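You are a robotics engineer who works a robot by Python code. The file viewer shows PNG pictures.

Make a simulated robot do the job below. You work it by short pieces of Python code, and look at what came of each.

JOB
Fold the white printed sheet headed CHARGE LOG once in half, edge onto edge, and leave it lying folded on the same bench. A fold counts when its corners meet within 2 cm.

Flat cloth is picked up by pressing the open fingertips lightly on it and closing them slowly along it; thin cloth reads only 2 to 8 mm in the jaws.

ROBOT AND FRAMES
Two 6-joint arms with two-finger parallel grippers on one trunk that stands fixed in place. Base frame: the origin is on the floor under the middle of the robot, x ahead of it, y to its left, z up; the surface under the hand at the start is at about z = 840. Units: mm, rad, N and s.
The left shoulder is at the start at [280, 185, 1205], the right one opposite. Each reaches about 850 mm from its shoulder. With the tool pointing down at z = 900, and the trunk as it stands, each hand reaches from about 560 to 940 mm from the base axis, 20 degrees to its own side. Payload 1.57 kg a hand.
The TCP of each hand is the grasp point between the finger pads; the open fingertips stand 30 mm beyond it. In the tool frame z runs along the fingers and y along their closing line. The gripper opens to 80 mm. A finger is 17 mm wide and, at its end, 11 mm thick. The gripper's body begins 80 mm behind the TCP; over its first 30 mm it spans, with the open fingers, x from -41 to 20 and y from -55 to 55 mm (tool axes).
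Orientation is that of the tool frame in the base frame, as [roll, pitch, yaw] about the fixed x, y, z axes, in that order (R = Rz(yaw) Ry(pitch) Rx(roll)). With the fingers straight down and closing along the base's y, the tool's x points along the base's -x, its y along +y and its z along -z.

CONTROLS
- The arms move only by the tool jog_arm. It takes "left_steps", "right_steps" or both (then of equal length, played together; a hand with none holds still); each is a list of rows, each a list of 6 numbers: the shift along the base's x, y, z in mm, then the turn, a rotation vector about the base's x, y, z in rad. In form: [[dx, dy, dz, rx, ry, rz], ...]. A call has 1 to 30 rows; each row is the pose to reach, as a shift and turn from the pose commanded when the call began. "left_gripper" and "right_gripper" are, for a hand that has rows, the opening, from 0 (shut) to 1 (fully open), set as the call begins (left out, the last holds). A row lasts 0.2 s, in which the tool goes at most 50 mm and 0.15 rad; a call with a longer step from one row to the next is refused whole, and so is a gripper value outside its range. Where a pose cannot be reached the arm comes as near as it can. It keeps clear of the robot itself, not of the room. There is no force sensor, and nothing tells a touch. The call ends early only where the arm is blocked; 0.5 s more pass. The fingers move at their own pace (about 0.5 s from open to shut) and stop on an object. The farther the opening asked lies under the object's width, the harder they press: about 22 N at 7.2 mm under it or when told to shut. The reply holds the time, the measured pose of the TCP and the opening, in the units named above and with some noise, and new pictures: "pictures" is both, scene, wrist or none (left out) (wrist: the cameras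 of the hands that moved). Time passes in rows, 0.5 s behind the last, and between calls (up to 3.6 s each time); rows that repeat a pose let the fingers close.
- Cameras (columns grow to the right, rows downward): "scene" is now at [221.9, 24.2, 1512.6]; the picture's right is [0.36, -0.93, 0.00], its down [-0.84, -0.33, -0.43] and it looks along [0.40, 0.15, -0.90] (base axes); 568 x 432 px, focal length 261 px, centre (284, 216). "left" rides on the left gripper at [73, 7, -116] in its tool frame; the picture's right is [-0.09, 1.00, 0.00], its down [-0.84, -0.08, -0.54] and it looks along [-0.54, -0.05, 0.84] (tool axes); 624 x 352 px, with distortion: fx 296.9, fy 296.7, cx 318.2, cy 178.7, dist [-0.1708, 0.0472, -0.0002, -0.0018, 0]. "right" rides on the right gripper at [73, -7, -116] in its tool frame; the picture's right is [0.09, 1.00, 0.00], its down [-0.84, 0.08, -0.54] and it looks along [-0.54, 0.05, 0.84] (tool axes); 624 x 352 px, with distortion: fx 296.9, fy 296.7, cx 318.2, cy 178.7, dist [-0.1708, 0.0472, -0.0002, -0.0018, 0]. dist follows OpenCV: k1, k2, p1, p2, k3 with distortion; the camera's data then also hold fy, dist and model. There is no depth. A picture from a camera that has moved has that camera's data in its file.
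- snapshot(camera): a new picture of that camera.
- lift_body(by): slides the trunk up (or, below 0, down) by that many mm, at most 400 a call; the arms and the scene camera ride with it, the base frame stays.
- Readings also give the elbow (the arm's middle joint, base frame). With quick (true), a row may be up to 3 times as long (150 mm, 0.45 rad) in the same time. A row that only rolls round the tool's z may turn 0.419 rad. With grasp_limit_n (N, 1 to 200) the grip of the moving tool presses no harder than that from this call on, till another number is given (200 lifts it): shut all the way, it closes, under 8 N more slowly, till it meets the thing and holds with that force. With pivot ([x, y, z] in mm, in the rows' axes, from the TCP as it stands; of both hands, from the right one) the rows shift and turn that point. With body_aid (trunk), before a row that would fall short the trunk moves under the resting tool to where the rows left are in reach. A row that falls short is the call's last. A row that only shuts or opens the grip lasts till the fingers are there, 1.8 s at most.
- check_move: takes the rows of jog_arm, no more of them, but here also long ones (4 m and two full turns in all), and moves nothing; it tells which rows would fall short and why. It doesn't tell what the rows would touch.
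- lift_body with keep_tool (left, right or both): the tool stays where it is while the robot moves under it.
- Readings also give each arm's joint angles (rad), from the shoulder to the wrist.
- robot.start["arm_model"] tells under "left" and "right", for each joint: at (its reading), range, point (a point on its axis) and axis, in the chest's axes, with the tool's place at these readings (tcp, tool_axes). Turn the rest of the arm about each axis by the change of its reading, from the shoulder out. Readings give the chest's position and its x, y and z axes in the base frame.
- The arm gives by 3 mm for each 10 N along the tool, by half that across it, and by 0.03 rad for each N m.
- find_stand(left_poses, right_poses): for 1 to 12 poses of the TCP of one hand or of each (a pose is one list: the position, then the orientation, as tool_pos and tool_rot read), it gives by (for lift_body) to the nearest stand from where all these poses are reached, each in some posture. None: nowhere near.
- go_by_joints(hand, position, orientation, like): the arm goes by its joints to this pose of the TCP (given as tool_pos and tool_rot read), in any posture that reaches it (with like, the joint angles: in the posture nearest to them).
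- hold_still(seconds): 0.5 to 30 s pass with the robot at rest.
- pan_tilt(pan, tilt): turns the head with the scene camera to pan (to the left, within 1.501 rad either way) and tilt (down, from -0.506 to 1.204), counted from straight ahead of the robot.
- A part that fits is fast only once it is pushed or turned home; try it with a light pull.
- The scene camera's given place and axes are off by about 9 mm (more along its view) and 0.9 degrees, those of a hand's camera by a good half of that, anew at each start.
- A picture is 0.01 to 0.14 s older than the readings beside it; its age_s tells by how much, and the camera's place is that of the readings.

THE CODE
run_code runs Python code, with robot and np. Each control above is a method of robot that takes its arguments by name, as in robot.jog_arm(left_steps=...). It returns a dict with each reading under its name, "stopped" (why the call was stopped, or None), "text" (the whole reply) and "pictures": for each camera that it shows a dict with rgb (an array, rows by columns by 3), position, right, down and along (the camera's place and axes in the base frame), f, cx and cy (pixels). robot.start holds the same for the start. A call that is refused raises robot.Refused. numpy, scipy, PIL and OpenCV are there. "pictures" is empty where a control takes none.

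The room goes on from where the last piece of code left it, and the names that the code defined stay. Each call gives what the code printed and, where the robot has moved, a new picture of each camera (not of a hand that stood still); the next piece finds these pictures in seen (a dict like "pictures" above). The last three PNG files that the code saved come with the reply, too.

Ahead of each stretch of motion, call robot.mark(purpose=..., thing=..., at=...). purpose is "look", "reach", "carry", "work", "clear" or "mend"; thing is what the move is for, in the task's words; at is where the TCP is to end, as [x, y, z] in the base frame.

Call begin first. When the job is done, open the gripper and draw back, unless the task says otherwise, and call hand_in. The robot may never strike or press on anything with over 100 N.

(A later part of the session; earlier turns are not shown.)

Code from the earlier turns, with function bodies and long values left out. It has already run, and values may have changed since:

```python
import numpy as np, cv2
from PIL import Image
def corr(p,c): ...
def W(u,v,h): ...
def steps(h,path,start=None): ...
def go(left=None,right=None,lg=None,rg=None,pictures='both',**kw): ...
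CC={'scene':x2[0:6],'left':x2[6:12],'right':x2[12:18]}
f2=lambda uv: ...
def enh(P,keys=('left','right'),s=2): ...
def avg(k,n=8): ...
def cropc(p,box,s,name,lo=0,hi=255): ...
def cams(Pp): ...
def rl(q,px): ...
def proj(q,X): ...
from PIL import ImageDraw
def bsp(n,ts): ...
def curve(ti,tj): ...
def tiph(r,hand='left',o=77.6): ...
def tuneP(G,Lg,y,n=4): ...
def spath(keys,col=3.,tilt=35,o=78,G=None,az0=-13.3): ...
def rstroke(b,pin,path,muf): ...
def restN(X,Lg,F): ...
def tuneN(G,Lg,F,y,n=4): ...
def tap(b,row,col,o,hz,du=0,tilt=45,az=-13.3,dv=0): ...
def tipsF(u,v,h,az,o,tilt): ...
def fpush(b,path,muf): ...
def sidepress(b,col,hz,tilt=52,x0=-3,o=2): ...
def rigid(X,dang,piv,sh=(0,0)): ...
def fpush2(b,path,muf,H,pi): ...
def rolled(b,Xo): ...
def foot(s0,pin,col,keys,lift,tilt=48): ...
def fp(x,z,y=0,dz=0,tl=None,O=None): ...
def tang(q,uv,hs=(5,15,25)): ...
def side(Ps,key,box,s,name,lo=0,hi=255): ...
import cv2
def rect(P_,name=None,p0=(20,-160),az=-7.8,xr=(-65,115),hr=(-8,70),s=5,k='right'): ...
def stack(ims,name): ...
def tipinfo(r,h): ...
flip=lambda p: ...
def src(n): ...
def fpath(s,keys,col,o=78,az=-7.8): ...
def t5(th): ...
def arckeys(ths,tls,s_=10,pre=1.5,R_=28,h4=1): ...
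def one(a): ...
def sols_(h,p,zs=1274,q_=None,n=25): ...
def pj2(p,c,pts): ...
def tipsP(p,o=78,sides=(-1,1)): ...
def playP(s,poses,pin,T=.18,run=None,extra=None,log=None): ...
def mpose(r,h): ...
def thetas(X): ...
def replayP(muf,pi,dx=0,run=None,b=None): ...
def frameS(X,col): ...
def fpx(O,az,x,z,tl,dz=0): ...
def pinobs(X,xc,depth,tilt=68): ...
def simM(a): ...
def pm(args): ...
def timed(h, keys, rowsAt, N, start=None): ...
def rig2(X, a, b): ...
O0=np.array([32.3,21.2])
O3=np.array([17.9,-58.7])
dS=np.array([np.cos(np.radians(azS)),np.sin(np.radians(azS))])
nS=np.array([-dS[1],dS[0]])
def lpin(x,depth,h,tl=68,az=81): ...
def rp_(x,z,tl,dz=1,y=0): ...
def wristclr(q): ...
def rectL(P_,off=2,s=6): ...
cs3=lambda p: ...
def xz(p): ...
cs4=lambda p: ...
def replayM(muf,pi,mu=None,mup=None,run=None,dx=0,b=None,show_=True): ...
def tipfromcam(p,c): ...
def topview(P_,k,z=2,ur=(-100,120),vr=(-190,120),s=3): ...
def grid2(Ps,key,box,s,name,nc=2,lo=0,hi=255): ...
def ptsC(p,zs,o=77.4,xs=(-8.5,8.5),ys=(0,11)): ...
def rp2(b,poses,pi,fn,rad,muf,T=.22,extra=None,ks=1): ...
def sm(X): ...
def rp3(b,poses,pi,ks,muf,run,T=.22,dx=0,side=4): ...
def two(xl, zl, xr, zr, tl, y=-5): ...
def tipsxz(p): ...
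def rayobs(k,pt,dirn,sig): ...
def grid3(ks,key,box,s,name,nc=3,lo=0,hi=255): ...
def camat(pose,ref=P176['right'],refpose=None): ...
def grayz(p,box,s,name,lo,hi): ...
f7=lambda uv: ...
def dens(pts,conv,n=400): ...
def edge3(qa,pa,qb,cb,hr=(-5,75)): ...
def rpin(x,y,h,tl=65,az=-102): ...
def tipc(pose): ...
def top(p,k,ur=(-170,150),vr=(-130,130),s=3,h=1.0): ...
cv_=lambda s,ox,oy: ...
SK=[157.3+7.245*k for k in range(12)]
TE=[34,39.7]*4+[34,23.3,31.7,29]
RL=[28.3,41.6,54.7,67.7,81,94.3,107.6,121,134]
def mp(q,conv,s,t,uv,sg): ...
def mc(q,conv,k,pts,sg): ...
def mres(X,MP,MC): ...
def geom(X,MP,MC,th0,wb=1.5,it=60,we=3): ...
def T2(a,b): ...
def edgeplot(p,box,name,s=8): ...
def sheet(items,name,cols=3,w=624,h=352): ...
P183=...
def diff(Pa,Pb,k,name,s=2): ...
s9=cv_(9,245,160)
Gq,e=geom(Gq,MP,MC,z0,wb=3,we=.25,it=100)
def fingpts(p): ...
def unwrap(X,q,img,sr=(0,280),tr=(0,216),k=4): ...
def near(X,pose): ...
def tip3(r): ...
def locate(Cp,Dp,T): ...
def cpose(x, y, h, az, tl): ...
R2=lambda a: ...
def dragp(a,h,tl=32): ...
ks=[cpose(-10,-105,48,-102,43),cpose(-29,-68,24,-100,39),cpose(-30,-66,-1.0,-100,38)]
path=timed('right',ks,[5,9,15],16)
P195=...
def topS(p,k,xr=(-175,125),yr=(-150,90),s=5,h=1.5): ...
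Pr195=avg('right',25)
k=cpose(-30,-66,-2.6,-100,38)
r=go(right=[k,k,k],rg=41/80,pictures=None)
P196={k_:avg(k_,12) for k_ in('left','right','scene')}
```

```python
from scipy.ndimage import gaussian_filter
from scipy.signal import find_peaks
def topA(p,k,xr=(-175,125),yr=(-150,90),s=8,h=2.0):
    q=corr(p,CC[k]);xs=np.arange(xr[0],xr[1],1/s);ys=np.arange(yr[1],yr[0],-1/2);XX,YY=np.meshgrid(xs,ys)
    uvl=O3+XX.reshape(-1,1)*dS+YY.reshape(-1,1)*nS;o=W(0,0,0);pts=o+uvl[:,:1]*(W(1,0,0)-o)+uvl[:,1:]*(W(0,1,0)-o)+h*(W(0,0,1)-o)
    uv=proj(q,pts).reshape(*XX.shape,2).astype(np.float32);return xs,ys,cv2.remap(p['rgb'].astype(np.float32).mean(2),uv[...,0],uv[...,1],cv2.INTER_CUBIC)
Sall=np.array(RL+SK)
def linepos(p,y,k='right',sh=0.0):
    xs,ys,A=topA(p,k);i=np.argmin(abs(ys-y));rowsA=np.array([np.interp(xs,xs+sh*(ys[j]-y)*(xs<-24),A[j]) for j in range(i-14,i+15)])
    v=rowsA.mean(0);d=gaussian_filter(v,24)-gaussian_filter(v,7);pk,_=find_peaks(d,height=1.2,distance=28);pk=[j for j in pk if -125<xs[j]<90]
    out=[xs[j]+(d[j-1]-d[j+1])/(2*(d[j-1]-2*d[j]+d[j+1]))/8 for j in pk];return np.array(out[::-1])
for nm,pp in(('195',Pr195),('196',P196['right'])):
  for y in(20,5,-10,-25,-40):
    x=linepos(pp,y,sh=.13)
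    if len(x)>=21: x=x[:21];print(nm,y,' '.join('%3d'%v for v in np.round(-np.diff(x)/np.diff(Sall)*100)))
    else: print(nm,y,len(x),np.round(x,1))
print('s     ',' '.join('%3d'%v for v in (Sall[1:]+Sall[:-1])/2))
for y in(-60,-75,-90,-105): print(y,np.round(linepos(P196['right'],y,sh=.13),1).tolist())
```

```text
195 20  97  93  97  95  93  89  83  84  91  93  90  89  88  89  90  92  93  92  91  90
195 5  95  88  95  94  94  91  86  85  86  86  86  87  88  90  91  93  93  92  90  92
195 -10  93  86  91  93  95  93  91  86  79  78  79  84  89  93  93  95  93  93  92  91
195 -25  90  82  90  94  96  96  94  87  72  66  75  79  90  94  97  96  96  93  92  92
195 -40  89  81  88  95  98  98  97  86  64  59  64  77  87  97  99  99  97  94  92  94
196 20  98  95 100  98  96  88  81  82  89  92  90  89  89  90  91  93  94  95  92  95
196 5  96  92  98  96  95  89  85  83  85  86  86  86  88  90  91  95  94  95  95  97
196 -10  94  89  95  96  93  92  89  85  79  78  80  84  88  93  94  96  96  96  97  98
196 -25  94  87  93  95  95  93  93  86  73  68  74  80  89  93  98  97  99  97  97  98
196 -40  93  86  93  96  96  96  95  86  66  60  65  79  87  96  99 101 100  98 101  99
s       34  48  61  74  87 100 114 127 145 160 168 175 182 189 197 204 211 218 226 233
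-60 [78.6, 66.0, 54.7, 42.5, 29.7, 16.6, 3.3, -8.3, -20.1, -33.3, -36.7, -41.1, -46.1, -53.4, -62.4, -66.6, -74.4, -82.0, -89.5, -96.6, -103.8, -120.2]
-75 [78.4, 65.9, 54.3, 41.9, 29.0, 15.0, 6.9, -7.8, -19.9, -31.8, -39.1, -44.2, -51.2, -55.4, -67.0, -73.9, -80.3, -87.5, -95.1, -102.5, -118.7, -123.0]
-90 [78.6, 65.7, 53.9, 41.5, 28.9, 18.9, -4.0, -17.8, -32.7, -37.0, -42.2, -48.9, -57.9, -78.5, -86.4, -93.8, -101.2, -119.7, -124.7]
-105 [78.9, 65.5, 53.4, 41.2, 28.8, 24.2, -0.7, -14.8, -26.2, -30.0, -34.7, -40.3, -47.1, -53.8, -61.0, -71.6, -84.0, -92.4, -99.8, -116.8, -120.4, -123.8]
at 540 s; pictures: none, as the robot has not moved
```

```python
MP183,MC183=None,None
class Obs:
    def __init__(s): s.P=[];s.C=[]
    def p(s,q,conv,ss,t,uv,sg): s.P.append(((ss,t),*rl(q,conv(uv)),sg))
    def c(s,q,conv,k,pts,sg):
        for uv in pts: s.C.append((k,*rl(q,conv(uv)),sg))
def viaplane(q,sc,h=1.5):
    def f(uv):
        x=uv[0]/sc-175;y=90-uv[1]/sc;p=O3+dS*x+nS*y;return np.ravel(proj(q,np.array([W(p[0],p[1],h)])))
    return f
# pressed-open state
ql,qr,qs=cams(P195);v5=viaplane(qr,5);o2=Obs()
for i,uv in enumerate([(1288,1043),(1223,1041),(1165,1040),(1106,1034),(1047,1023),(988,1006)]): o2.p(qr,v5,RL[i],194.5,uv,.5)
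for k_,uv in{0:(782,1003),1:(758,1009),2:(734,1015),3:(704,1020),4:(671,1023),5:(635,1028),10:(455,1049),11:(421,1051)}.items(): o2.p(qr,v5,SK[k_],194.3,uv,.6)
o2.p(qr,v5,258.5,193.5,(315,1063),.8);o2.p(qr,v5,258.5,71,(253,446),.8);o2.p(qr,v5,0,216,(1449,1166),.5);o2.p(qr,v5,279.4,216,(226,1178),1)
o2.c(qr,v5,'r',[(400,1162),(610,1138),(700,1130),(835,1099),(1040,1135),(1100,1152),(1250,1158)],.6);o2.c(qr,v5,'n',[(143,310),(148,450),(158,600),(176,800),(202,1000)],.5);o2.c(qr,v5,'f',[(1432,135),(1428,400),(1435,700),(1440,950)],.5)
for k_,pp in{0:[(738,780),(752,920)],1:[(712,780),(728,920)],2:[(690,780),(706,920)],3:[(665,780),(682,920)],11:[(396,850),(384,720)]}.items(): o2.c(qr,v5,SK[k_],pp,.7)
for i,x_ in enumerate([1284,1224,1169,1111,1046,980]): o2.c(qr,v5,RL[i],[(x_,850)],.5)
o2.c(qr,v5,RL[6],[(913,800)],.5)
v1=viaplane(qr,1,2.0)
for y in(20,5,-10,-25,-40):
    x=linepos(Pr195,y,sh=.13)[:21]
    for n_,(s_,x_) in enumerate(zip(Sall,x)):
        if n_<10 or n_%2==1: o2.c(qr,v1,float(s_),[(x_+175,90-y)],.6)
for i,a in[(0,(442,367)),(1,(488,365)),(2,(535,363)),(6,(737,345)),(7,(781,336)),(8,(824,329))]: o2.p(ql,f2,RL[i],21.5,a,.5)
for k_,uv in enumerate([(893,285),(909,268),(939,280),(949,260),(984,264),(994,242),(1027,244),(1035,225),(1069,232),(1111,252)]): o2.p(ql,f2,SK[k_],TE[k_],uv,.8)
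o2.p(ql,f2,SK[11],TE[11],(1133,250),1.2);o2.p(ql,f2,258.5,71,(1093,173),1);o2.p(ql,f2,258.5,193.5,(935,22),1.2)
for i,a in enumerate([(521,38),(549,32),(576,24),(604,13),(632,3)]): o2.p(ql,f2,RL[i],194.5,a,1)
o2.p(ql,f2,0,0,(329,439),.5);o2.p(ql,f2,0,216,(468,16),1);o2.p(ql,f2,279.4,216,(953,2),1.2)
o2.c(ql,f2,'l',[(520,436),(720,427),(900,402),(1000,378),(1060,349),(1110,322),(1165,308),(1210,315),(1246,331)],.6);o2.c(ql,f2,'n',[(1000,40),(1060,85),(1110,130),(1160,205),(1246,298)],1);o2.c(ql,f2,'r',[(520,11),(570,3)],1.2);o2.c(ql,f2,'f',[(365,300),(405,180),(440,80)],.7)
# free open state
ql,qr,qs=cams(P183);o1=Obs()
for k_,uv in zip(range(11,2,-1),[(393,288),(414,305),(433,321),(450,337),(466,352),(483,366),(501,378),(517,388),(532,396)]): o1.p(qr,f2,SK[k_],194.3,uv,.7)
for k_,uv in zip(range(11,-1,-1),[(427,77),(442,82),(459,76),(473,89),(488,98),(503,94),(517,103),(532,98),(546,108),(561,100),(578,109),(592,102)]): o1.p(qr,f2,SK[k_],TE[k_],uv,1.5)
for k_,uv in enumerate([(889,281),(906,266),(937,278),(947,261),(982,271),(990,252),(1023,258),(1033,238),(1064,244),(1106,264),(1111,236),(1140,233)]): o1.p(ql,f2,SK[k_],TE[k_],uv,.7)
for i,a,b in[(0,(505,27),(951,436)),(1,(535,25),(912,434)),(2,(563,24),(873,434)),(3,(593,22),(831,433)),(4,(623,21),(788,431)),(5,(652,20),(745,428)),(6,(682,21),(702,425))]: o1.p(ql,f2,RL[i],194.5,a,1);o1.p(qr,f2,RL[i],194.5,b,.6)
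for i,a,b in[(0,(434,351),(848,117)),(1,(485,354),(820,118)),(2,(534,356),(794,118)),(6,(736,346),(685,104)),(7,(780,337),(662,101)),(8,(822,330),(640,96))]: o1.p(ql,f2,RL[i],21.5,a,.6);o1.p(qr,f2,RL[i],21.5,b,1)
o1.p(ql,f2,258.5,71,(1131,84),1);o1.p(qr,f2,279.4,216,(169,291),.7);o1.p(qr,f2,279.4,0,(337,52),1.2);o1.p(qr,f2,0,0,(895,93),1);o1.p(qr,f2,0,216,(1054,497),.6);o1.p(ql,f2,0,0,(305,417),.6);o1.p(ql,f2,0,216,(450,8),1);o1.p(qs,s9,279.4,216,(955,483),1.5)
o1.p(qr,f2,258.5,193.5,(315,252),1);o1.p(qs,s9,258.5,193.5,(872,478),2);o1.p(qs,s9,258.5,71,(540,668),2)
o1.c(qr,f2,'n',[(200,228),(250,140),(290,80)],1);o1.c(qr,f2,'l',[(400,53),(500,51),(560,58),(620,76),(700,89),(800,94)],1.2);o1.c(qr,f2,'r',[(230,310),(300,333),(360,363),(400,403),(440,441),(520,472),(700,491),(850,500)],.7)
o1.c(ql,f2,'l',[(500,430),(800,416),(900,401),(1000,376),(1100,354),(1180,336),(1246,313)],.7);o1.c(ql,f2,'n',[(1182,2),(1215,57),(1246,108)],1);o1.c(ql,f2,'f',[(335,320),(365,248),(400,185),(430,90)],.7)
o1.c(qs,s9,'n',[(850,545),(750,595),(660,635),(570,700),(485,775)],1.5);o1.c(qs,s9,'l',[(322,712),(280,580)],1.5)

class Mesh:
    def __init__(m,ni=11,nj=9,diag=0):
        m.ni,m.nj,m.N=ni,nj,ni*nj;m.l,m.w=279.4/(ni-1),215.9/(nj-1);I=lambda i,j:i*nj+j;m.I=I
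        m.R=np.array([[i*m.l,j*m.w,0] for i in range(ni) for j in range(nj)]);T=[]
        for i in range(ni-1):
            for j in range(nj-1):
                dd=diag if diag<2 else (i+j+diag)%2
                T+=[(I(i,j),I(i+1,j),I(i+1,j+1)),(I(i,j),I(i+1,j+1),I(i,j+1))] if dd==0 else [(I(i,j),I(i+1,j),I(i,j+1)),(I(i+1,j),I(i+1,j+1),I(i,j+1))]
        m.T=np.array(T);ed={}
        for t in T:
            for a in range(3): ed.setdefault(tuple(sorted((t[a],t[(a+1)%3]))),[]).append(t[(a+2)%3])
        m.E=np.array(list(ed));m.eid={e:n for n,e in enumerate(ed)};m.L0=np.linalg.norm(m.R[m.E[:,0]]-m.R[m.E[:,1]],axis=1);m.Q=np.zeros((m.N,m.N));m.H=[];m.K=[]
        def cot(a,b,c): u=m.R[b]-m.R[a];v=m.R[c]-m.R[a];return u@v/np.linalg.norm(np.cross(u,v))
        for (a,b),op in ed.items():
            if len(op)==2:
                c,d=op;c1,c2,c3,c4=cot(a,b,c),cot(a,b,d),cot(b,a,c),cot(b,a,d);K=np.zeros(m.N);K[[a,b,c,d]]=[c3+c4,c1+c2,-c1-c3,-c2-c4];K/=np.sqrt(m.l*m.w);m.Q+=np.outer(K,K);m.H.append((a,b,c,d));m.K.append(K)
        m.H=np.array(m.H);m.K=np.array(m.K);m.m=np.ones(m.N)*m.l*m.w/754.
        m.D=np.zeros((len(m.E),m.N));m.D[np.arange(len(m.E)),m.E[:,0]]=1;m.D[np.arange(len(m.E)),m.E[:,1]]=-1;m.cc={}
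    def at(m,s,t):
        s,t=np.broadcast_arrays(np.atleast_1d(s),np.atleast_1d(t));a=bsp(m.ni,np.clip(s/m.l,0,m.ni-1));b=bsp(m.nj,np.clip(t/m.w,0,m.nj-1));return (a[:,:,None]*b[:,None,:]).reshape(len(a),m.N)
    def lin(m,s,t):
        i=min(int(s/m.l),m.ni-2);j=min(int(t/m.w),m.nj-2);a=s/m.l-i;b=t/m.w-j;w=np.zeros(m.N);w[[m.I(i,j),m.I(i+1,j),m.I(i,j+1),m.I(i+1,j+1)]]=[(1-a)*(1-b),a*(1-b),(1-a)*b,a*b];return w
    def cur(m,k):
        if k not in m.cc:
            a=np.linspace(0,279.4,200);b=np.linspace(0,215.9,140);a1=a[a<150];a2=a[a>130]
            m.cc[k]={'l':lambda:m.at(a,0),'r':lambda:m.at(a,215.9),'f':lambda:m.at(0,b),'n':lambda:m.at(279.4,b),'bf':lambda:m.at(0,b),'tf':lambda:m.at(279.4,b),'bl':lambda:m.at(a1,0),'tl':lambda:m.at(a2,0),'br':lambda:m.at(a1,215.9),'tr':lambda:m.at(a2,215.9)}[k]() if isinstance(k,str) else m.at(k,b)
        return m.cc[k]
    def res(m,X,ob):
        if not hasattr(ob,'c_') or ob.c_[0] is not m:
            Wp=m.at([p[0][0] for p in ob.P],[p[0][1] for p in ob.P]);o=np.array([p[1] for p in ob.P]);d=np.array([p[2] for p in ob.P]);sg=np.array([p[3] for p in ob.P]);a=np.cross(d,[1,0,0]);a/=np.linalg.norm(a,axis=1)[:,None];b=np.cross(d,a)
            ob.c_=(m,np.vstack([Wp,Wp]),np.vstack([a,b])/np.r_[sg,sg][:,None],np.vstack([o,o]))
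        _,Wm,n,o=ob.c_;W2=[];n2=[];o2_=[];cu={}
        for k,oo,d,sg in ob.C:
            if k not in cu: cu[k]=m.cur(k)@X
            P=cu[k]-oo;i=int(np.argmin((P*P).sum(1)-(P@d)**2));t=P[min(i+2,len(P)-1)]-P[max(i-2,0)];nn=np.array([d[1]*t[2]-d[2]*t[1],d[2]*t[0]-d[0]*t[2],d[0]*t[1]-d[1]*t[0]]);W2.append(m.cur(k)[i]);n2.append(nn/(np.linalg.norm(nn)+1e-9)/sg);o2_.append(oo)
        if W2: Wm=np.vstack([Wm,W2]);n=np.vstack([n,n2]);o=np.vstack([o,o2_])
        return ((Wm@X-o)*n).sum(1),(Wm[:,:,None]*n[:,None,:]).reshape(len(n),-1)
    def flat(m): return np.array([[*(O0+dS*(112-p[0]*.93)-nS*p[1]),1.5] for p in m.R])
    def show(m,Lr):
        f=Lr/m.L0;I=m.I;g=lambda a,b:f[m.eid[(min(a,b),max(a,b))]]*100 if (min(a,b),max(a,b)) in m.eid else None
        for i in range(m.ni-1): print('%d-%d '%(i,i+1)+' '.join('%3.0f'%g(I(i,j),I(i+1,j)) for j in range(m.nj))+' |d '+' '.join('%3.0f'%(g(I(i,j),I(i+1,j+1)) or g(I(i+1,j),I(i,j+1))) for j in range(m.nj-1))+' |row '+' '.join('%3.0f'%g(I(i+1,j),I(i+1,j+1)) for j in range(m.nj-1)))
def edg(m,X):
    e=m.D@X;n=np.linalg.norm(e,axis=1);u=e/n[:,None];return n,u,(m.D[:,:,None]*u[:,None,:]).reshape(len(n),-1)
def jointgeo(m,Xs,obs_,wb=.25,wl=.35,ws=2.,it=25):
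    Xs=[x.copy() for x in Xs];n3=m.N*3;K3=np.kron(m.K,np.eye(3));Lr=m.L0.copy();nE=len(Lr)
    for it_ in range(it):
        n=len(Xs)*n3+nE;A=np.zeros((n,n));g=np.zeros(n);rm=[]
        for a,(X,ob) in enumerate(zip(Xs,obs_)):
            sl=slice(a*n3,(a+1)*n3);rd,Jd=m.res(X,ob);wr=1/np.sqrt(1+(rd/2.5)**2);ln,u,Je=edg(m,X);f=np.nonzero(X[:,2]<1)[0];Jf=np.eye(n3)[f*3+2];rm.append(np.sqrt((rd**2).mean()))
            J=np.vstack([Jd*wr[:,None],wb*K3*5,ws*Je,2*Jf]);rr=np.r_[rd*wr,wb*K3@X.ravel()*5,ws*(ln-Lr),2*(X[f,2]-1)]
            A[sl,sl]+=J.T@J;g[sl]+=J.T@rr;A[sl,-nE:]-=ws*ws*Je.T;A[-nE:,sl]-=ws*ws*Je;A[-nE:,-nE:]+=ws*ws*np.eye(nE);g[-nE:]-=ws*ws*(ln-Lr)
        dl=Lr-m.L0;w=np.where(dl>0,4.,wl/np.maximum(abs(dl),.7));A[-nE:,-nE:]+=np.diag(w);g[-nE:]+=w*dl
        d=-np.linalg.solve(A+.02*np.eye(n),g)*.7
        for a in range(len(Xs)): Xs[a]+=d[a*n3:(a+1)*n3].reshape(-1,3)
        Lr+=d[-nE:]
    return Xs,Lr,rm
FIT={}
for dg_ in(0,1):
    m=Mesh(11,9,dg_);Xa=curve(m.R[:,0]/27.94,m.R[:,1]/26.99)@Gq
    Xs,Lr,rm=jointgeo(m,[Xa,m.flat()],[o1,o2]);FIT[dg_]=(m,Xs,Lr);print('diag',dg_,rm);m.show(Lr)
print(np.round(Xs[1].reshape(11,9,3)[:,:,2]).astype(int))
```

```text
diag 0 [np.float64(0.5334185520788949), np.float64(0.7387179408214053)]
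0-1  99 100 100 100 100  99 100  99 100 |d  99 100 100  99 100 100 100 100 |row 100 101 101 101 101 101 101 101
1-2  99  99  99  96  94  98  99 100 100 |d 100 100  98  97  99 100 100 100 |row 100 101 101 101 101 101 101 101
2-3 100 100  99  97  96  98 100 100 100 |d 100  99  97  95  98  99  98  97 |row 100 100 100 100 100 100 100 100
3-4  99 100  96  89  91  95  98  93  99 |d 100  97  90  89  94  96  89  90 |row 100  99  99  99  99  99  99 100
4-5  83  78  84  87  97  90  86  78  87 |d  96  95  90  97  99  96  87  95 |row 101  98  96  98  98  99 100 100
5-6 100  99  98  87  59  48  55  51  54 |d  96  98  91  85  80  83  77  82 |row 100 100 100 100 100 100 100  99
6-7 100  90  87  85  86  92  85  99 100 |d  99  98  93  90  94  98  89  99 |row 100 100 100 100 100  98  98 100
7-8 100  93  87  89  98  99  98 100 101 |d  99  98  94  97 100 100  98  99 |row 101 100 100 100  99  99 100 100
8-9 100  98  98  97  97 100  99 100 100 |d 100  99  99  99  99 100  99  98 |row 101 100 100 100 100 100 100 100
9-10  99  98  99  99  98 100 100 100 100 |d 100 100  99  99  99  99  98  94 |row 100 100 101 100 100 100 100  97
diag 1 [np.float64(0.5183750257200107), np.float64(0.6922933403405322)]
0-1  98 100 100  99 100  99 100 100 100 |d 100 100 100 100 100 100  99  99 |row 100 101 101 101 101 101 101 101
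1-2  99  99  98  96  93  96 100 100 101 |d 100 100 100 100 100 100  99  99 |row 100 101 101 101 101 101 101 100
2-3 100 100  98  94  94  98 100 100 100 |d 100 100 100 100  99  99 100 100 |row 101 101 101 100 100 100 100  98
3-4 100  99  91  89  92  96  98  99  77 |d 100 100  99  98  96  98 100 101 |row 101 100 100 100 100 100  98  98
4-5  85  80  86  87  97  92  93  71  64 |d  90  93  96  95  95  94  97  99 |row 101  99  99  99  99  99  98  99
5-6  98  99  99  86  70  63  67  59  89 |d 100  99  98  89  84  78  91  90 |row 100 100 100 100 100 100 100 100
6-7 100  93  85  83  85  97  92  94 100 |d  96  93  91  93  96  96  98  98 |row 100 100  99  99  99  99  99 100
7-8  99  91  89  90  98 100  98 100 100 |d  96  94  94  97  99  98 100 100 |row 101  99  99 100 100 100 100 100
8-9 100  98  98  98  98  99  99 100 100 |d 100 100 100  99  99 100 100 100 |row 101 100 100 100 100 100 100 100
9-10 100  99  99  99  99 100 100 100 100 |d  98  99  99 100  99 100 100 100 |row 100 100 100 101 101 101 100  95
[[ 1  1  2  3  6  5  8  8 12]
 [ 1  1  1  1  1  1  2  5 10]
 [ 1  1  1  4  6  7  8 11 14]
 [ 1  1  1  5  9 12 16 21 20]
 [ 1  3  1  1  2  5 13  3  1]
 [ 3  7  7  5  1  1  3  1  1]
 [ 3  3  2  8 13 16 20 14 14]
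 [18 13  9 11 10  5  7  7  4]
 [25 19 14  9  6  1  5  5  2]
 [ 9  5  3  2  1  1  2  1  1]
 [ 1  1  1  4  4  3  1  1  1]]
at 540 s; pictures: none, as the robot has not moved
```

```python
import time, inspect
P={k:avg(k,10) for k in ('scene','left','right')}
from PIL import Image
Image.fromarray(np.clip(P['scene']['rgb'],0,255).astype(np.uint8)).resize((1136,864)).save('a.png')
Image.fromarray(np.clip(P['left']['rgb'],0,255).astype(np.uint8)).resize((1248,704)).save('b.png')
Image.fromarray(np.clip(P['right']['rgb'],0,255).astype(np.uint8)).resize((1248,704)).save('c.png')
```

```text
at 540 s; pictures: a.png, b.png, c.png
```

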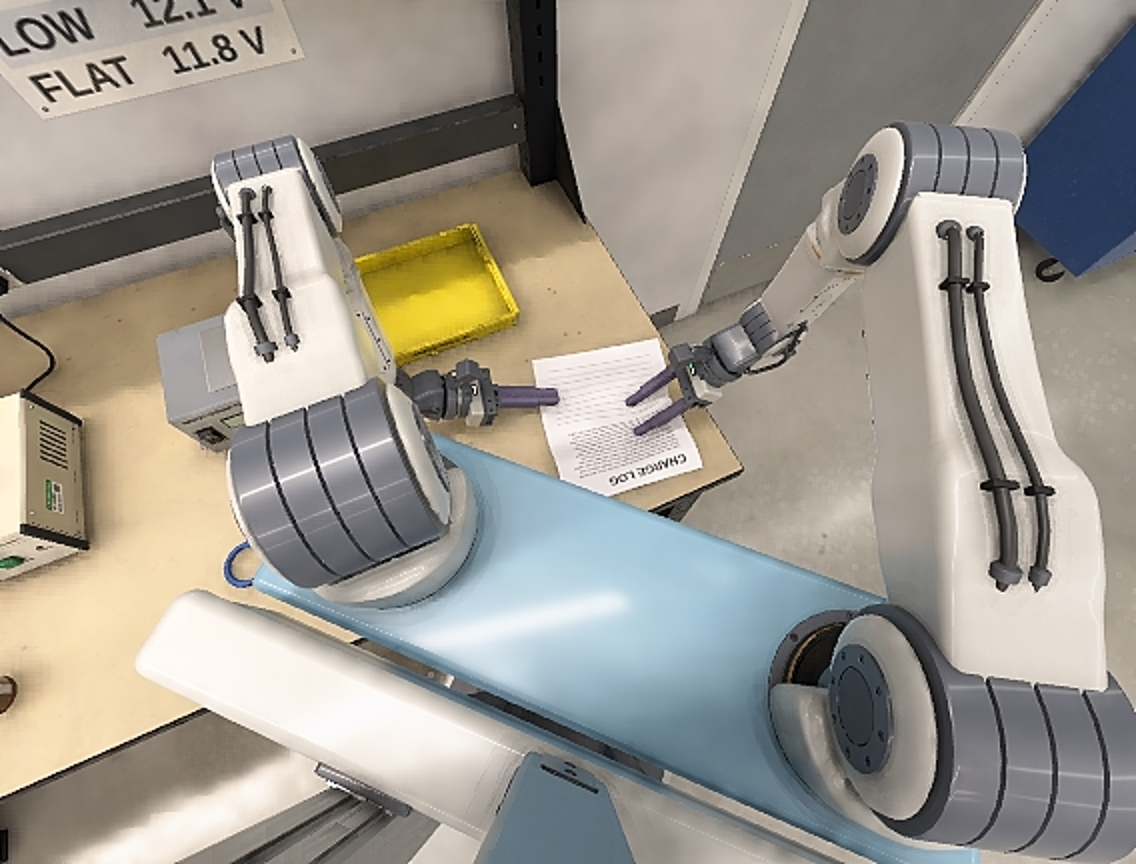

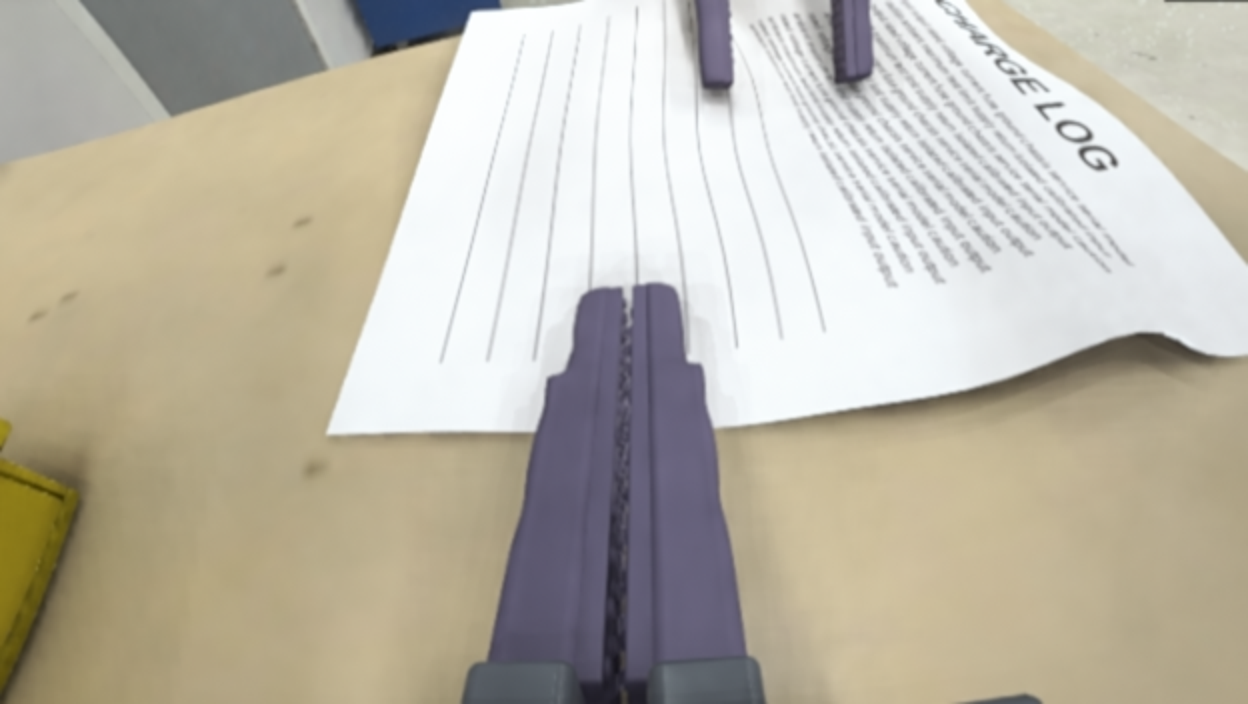

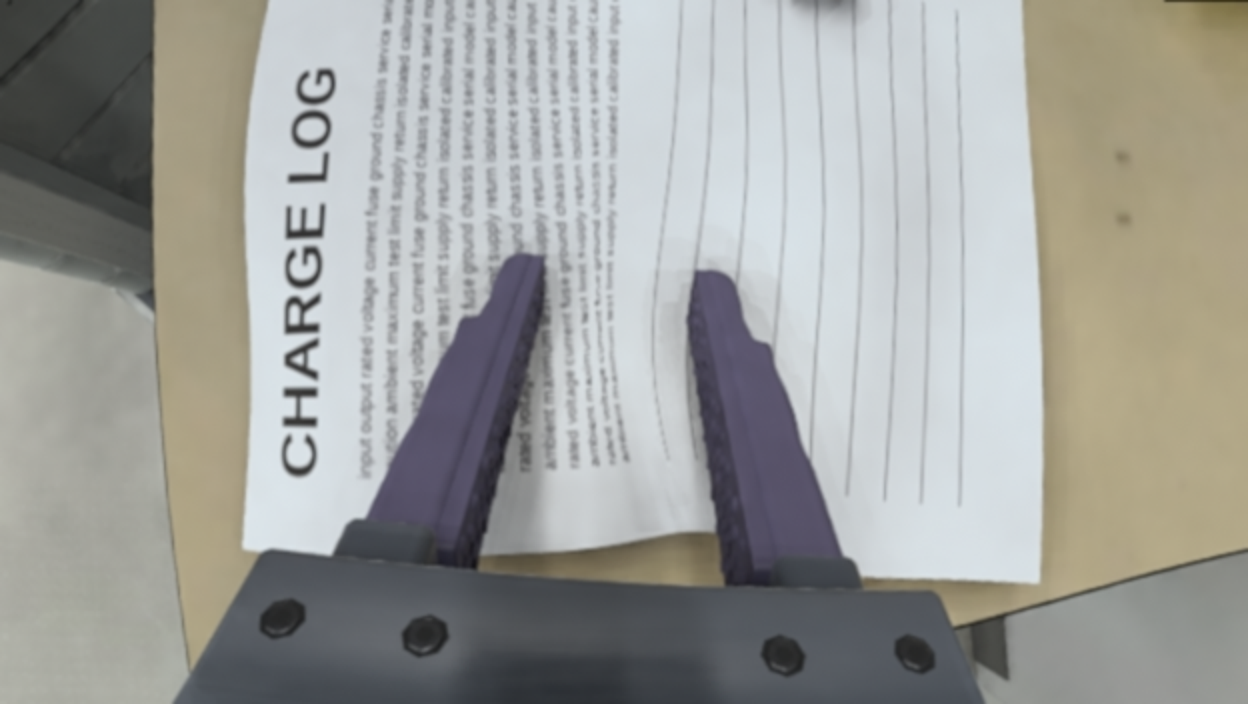

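```python
print(FIT.keys())
for d,(m,Xs,Lr) in FIT.items():
    print(d,m.ni,m.nj,len(Lr))
import os;print(os.cpu_count())
try:
    import numba;print('numba')
except Exception as e: print(e)
```

```text
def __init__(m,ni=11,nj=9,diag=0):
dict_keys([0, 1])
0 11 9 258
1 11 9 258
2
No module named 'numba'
at 540 s; pictures: none, as the robot has not moved
```

```python
for d,(m,Xs,Lr) in FIT.items():
    print('diag',d);m.show(Lr)
m,Xs,Lr=FIT[0]
for X in Xs:
    Y=np.array([xz(p) for p in X]).reshape(11,9,3)
    for i in range(11): print(i,' '.join('(%4.0f %4.0f %3.0f)'%tuple(Y[i,j]) for j in range(0,9,1)))
    print()
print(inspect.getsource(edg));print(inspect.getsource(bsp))
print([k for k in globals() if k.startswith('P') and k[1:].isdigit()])
cropc(P183['scene'],(245,160,375,260),8,'a.png')
enh(P183)
```

```text
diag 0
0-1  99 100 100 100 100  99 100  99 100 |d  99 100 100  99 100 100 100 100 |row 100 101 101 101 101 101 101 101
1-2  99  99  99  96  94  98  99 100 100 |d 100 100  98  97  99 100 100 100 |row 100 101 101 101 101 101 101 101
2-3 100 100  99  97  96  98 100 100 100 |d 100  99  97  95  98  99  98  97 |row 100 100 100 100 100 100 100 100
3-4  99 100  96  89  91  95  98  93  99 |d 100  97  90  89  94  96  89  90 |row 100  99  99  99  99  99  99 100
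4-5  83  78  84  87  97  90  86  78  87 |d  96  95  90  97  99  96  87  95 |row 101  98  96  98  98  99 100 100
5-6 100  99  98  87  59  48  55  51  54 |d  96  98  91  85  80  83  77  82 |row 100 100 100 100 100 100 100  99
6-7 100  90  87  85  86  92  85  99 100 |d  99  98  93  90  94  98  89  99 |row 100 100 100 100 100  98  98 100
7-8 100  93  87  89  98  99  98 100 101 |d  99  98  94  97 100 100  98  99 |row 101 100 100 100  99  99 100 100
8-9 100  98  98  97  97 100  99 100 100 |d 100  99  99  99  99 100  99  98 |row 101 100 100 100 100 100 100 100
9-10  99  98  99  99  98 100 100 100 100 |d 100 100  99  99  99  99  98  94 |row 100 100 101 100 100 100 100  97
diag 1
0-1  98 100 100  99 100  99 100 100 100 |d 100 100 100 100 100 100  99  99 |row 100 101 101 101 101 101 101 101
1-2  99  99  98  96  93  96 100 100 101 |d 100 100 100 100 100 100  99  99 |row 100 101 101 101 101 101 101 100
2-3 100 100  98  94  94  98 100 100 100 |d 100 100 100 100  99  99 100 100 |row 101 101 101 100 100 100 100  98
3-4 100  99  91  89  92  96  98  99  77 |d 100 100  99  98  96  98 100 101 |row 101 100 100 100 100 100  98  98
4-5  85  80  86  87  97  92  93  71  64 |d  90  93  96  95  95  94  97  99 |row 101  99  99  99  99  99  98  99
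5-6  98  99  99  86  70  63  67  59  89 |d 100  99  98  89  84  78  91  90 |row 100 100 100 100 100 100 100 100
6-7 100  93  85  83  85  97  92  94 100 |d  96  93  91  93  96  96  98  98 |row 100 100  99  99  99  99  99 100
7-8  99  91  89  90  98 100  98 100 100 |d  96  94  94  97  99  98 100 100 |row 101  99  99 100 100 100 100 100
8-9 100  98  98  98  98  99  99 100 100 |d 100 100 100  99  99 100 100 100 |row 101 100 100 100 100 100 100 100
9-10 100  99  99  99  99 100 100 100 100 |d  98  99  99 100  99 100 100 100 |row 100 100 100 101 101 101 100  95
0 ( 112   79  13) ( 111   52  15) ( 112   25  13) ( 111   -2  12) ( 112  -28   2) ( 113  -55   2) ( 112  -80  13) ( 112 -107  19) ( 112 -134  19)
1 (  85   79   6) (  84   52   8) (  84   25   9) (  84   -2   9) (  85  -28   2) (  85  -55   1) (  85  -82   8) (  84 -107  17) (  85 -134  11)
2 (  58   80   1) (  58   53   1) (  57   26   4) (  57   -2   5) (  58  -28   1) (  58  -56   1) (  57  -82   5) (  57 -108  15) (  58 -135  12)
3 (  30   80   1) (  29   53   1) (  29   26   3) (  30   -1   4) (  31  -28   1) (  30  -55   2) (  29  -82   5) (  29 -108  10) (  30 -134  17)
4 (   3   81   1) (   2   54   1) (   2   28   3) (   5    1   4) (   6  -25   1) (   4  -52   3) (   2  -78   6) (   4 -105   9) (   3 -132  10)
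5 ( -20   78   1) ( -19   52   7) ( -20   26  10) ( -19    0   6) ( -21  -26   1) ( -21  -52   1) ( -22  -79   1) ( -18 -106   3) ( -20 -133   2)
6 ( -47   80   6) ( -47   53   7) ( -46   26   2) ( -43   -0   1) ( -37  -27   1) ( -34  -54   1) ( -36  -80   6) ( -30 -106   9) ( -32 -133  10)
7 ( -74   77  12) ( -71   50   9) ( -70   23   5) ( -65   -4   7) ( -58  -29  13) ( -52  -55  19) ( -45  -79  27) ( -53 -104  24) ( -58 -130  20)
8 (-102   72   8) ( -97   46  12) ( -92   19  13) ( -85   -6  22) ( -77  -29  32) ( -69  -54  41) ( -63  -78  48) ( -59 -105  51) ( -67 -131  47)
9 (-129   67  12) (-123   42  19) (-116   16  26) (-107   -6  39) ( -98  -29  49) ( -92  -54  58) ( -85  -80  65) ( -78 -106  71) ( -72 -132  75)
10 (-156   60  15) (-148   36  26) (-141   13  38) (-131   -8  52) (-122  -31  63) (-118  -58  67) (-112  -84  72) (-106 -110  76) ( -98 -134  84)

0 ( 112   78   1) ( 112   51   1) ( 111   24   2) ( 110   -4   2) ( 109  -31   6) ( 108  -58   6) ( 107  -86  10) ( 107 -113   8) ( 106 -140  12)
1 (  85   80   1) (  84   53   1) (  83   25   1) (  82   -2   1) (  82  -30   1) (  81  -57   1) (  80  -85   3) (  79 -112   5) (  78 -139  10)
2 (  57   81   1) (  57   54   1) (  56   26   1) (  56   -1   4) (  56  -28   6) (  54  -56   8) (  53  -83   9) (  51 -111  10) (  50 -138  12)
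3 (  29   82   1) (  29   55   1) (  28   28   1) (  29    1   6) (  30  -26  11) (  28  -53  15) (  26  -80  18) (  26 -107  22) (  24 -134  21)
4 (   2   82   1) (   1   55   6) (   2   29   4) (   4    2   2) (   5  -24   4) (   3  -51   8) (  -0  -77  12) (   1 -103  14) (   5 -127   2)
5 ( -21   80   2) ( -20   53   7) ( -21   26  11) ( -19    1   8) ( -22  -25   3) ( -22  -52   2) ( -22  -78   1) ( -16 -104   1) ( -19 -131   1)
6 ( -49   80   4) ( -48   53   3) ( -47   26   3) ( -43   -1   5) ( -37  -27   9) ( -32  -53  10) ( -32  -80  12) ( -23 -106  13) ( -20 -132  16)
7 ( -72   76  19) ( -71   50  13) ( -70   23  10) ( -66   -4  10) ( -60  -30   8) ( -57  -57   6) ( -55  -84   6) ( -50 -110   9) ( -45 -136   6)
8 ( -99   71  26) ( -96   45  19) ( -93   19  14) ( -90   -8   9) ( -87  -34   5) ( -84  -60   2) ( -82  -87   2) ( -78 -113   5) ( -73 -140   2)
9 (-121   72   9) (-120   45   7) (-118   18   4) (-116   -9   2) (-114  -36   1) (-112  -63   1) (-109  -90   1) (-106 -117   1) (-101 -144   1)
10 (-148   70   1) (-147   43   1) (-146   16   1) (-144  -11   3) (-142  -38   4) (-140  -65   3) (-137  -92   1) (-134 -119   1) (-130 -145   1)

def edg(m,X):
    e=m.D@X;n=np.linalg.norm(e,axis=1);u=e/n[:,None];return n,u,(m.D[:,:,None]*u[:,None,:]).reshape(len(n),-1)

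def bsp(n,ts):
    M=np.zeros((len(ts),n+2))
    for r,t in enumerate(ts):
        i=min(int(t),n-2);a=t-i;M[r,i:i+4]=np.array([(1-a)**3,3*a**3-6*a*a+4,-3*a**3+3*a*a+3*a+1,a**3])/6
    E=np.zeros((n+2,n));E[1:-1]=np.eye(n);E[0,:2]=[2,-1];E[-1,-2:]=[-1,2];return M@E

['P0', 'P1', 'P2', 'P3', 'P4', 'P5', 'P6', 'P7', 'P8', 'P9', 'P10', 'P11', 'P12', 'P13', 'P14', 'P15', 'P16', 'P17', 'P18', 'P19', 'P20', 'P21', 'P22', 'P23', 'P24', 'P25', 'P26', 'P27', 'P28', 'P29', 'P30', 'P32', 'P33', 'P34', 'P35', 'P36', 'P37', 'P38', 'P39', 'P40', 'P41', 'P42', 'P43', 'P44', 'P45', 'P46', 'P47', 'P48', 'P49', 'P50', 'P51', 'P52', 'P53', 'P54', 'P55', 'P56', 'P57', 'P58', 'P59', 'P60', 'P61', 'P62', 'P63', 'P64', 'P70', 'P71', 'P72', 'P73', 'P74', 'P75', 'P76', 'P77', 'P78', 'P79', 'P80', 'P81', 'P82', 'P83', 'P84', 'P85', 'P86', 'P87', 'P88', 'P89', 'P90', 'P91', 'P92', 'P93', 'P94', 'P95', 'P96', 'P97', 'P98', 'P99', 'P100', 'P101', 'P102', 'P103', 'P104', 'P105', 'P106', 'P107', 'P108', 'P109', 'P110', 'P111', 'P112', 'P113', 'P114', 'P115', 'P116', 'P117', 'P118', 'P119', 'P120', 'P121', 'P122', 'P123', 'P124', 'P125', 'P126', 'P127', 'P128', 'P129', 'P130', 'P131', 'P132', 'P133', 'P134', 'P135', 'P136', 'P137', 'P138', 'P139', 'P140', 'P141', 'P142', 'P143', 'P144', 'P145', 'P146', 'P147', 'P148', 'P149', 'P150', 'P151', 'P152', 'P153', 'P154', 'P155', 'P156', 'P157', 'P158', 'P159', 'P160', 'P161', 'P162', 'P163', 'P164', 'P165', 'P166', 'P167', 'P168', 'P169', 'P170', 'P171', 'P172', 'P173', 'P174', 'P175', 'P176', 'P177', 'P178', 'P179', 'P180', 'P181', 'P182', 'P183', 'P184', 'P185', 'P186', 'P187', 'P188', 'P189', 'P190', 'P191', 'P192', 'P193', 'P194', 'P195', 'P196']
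at 540 s; pictures: a.png, left.png, right.png
```

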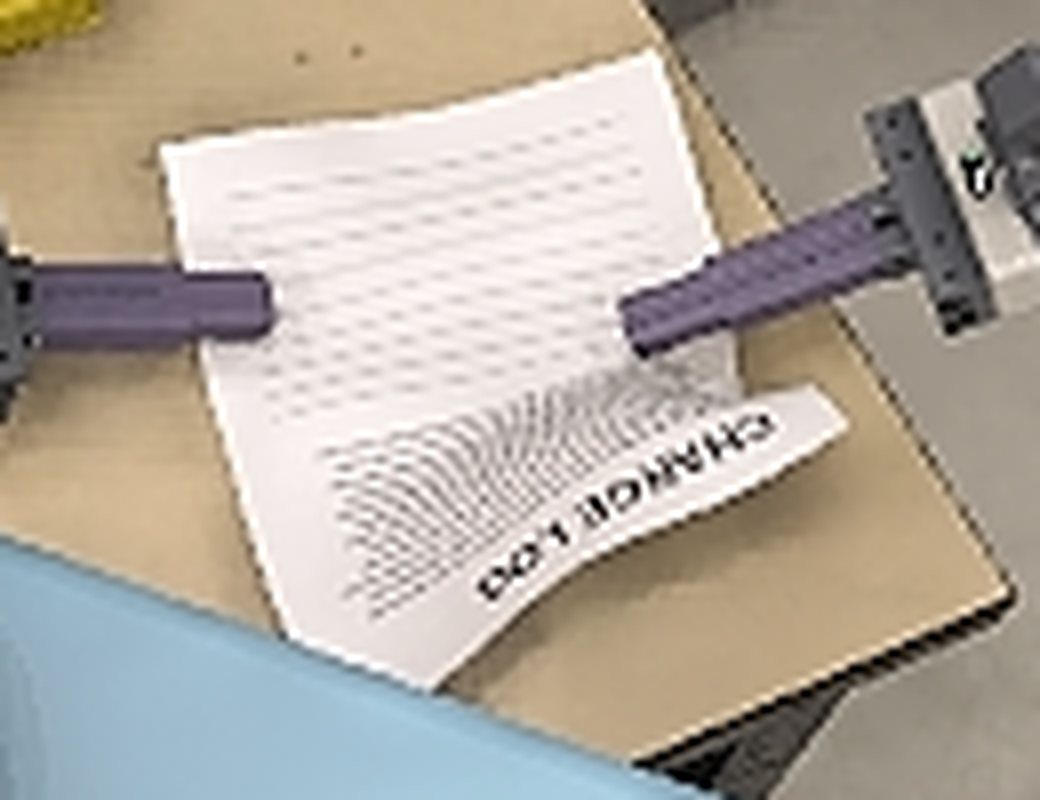

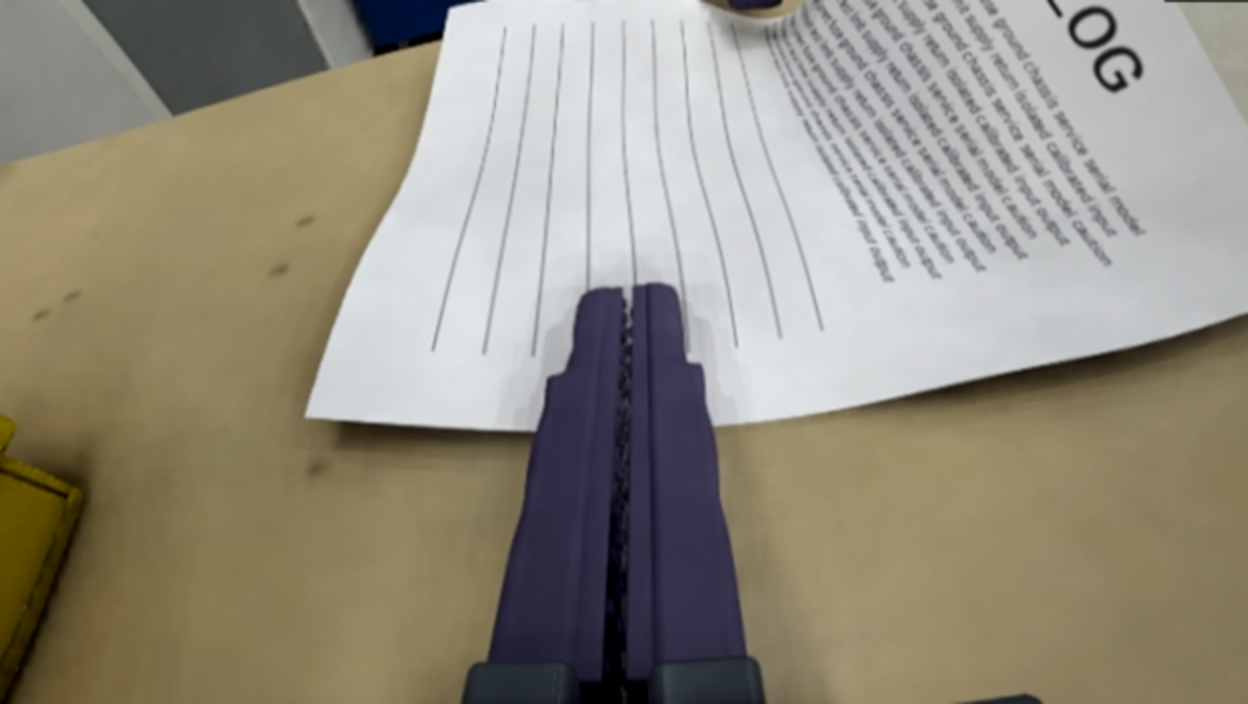

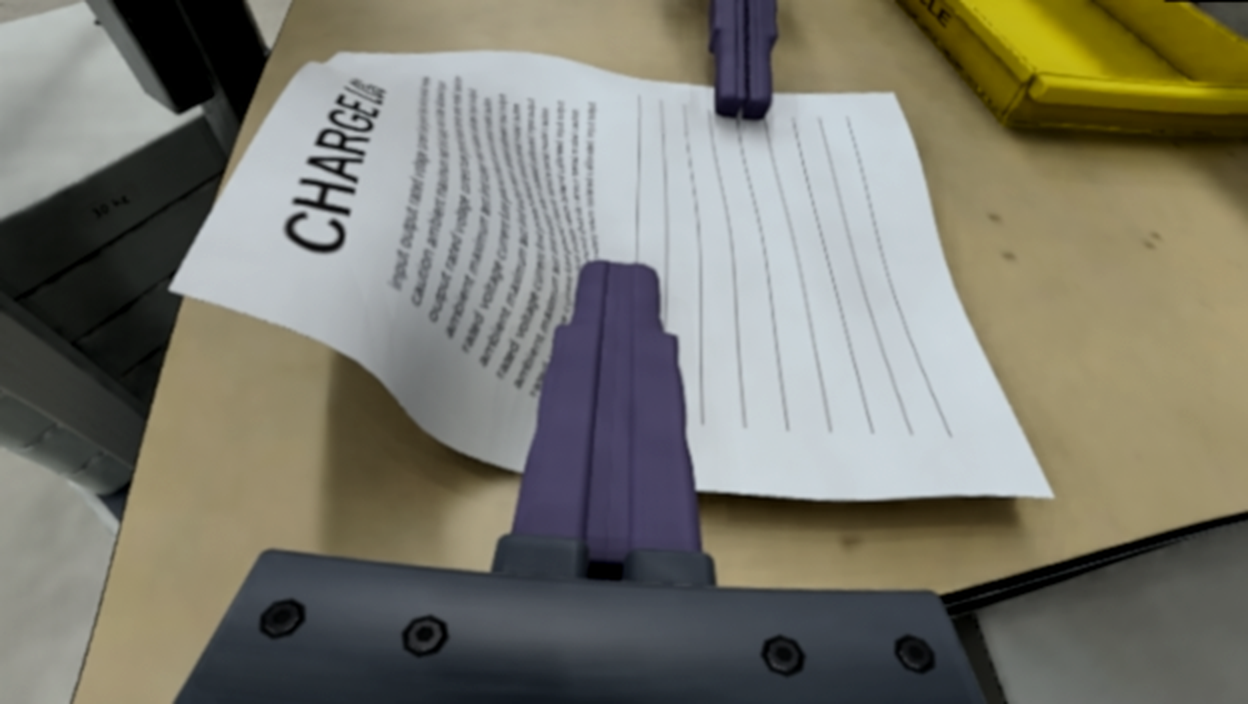

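```python
P197={k:avg(k,24) for k in ('scene','left','right')}
cropc(P197['right'],(220,110,420,300),6,'a.png',130,235)
cropc(P197['left'],(280,0,480,110),6,'b.png',130,245)
cropc(P197['scene'],(255,160,365,255),10,'c.png',150,255)
```

```text
at 540 s; pictures: a.png, b.png, c.png
```

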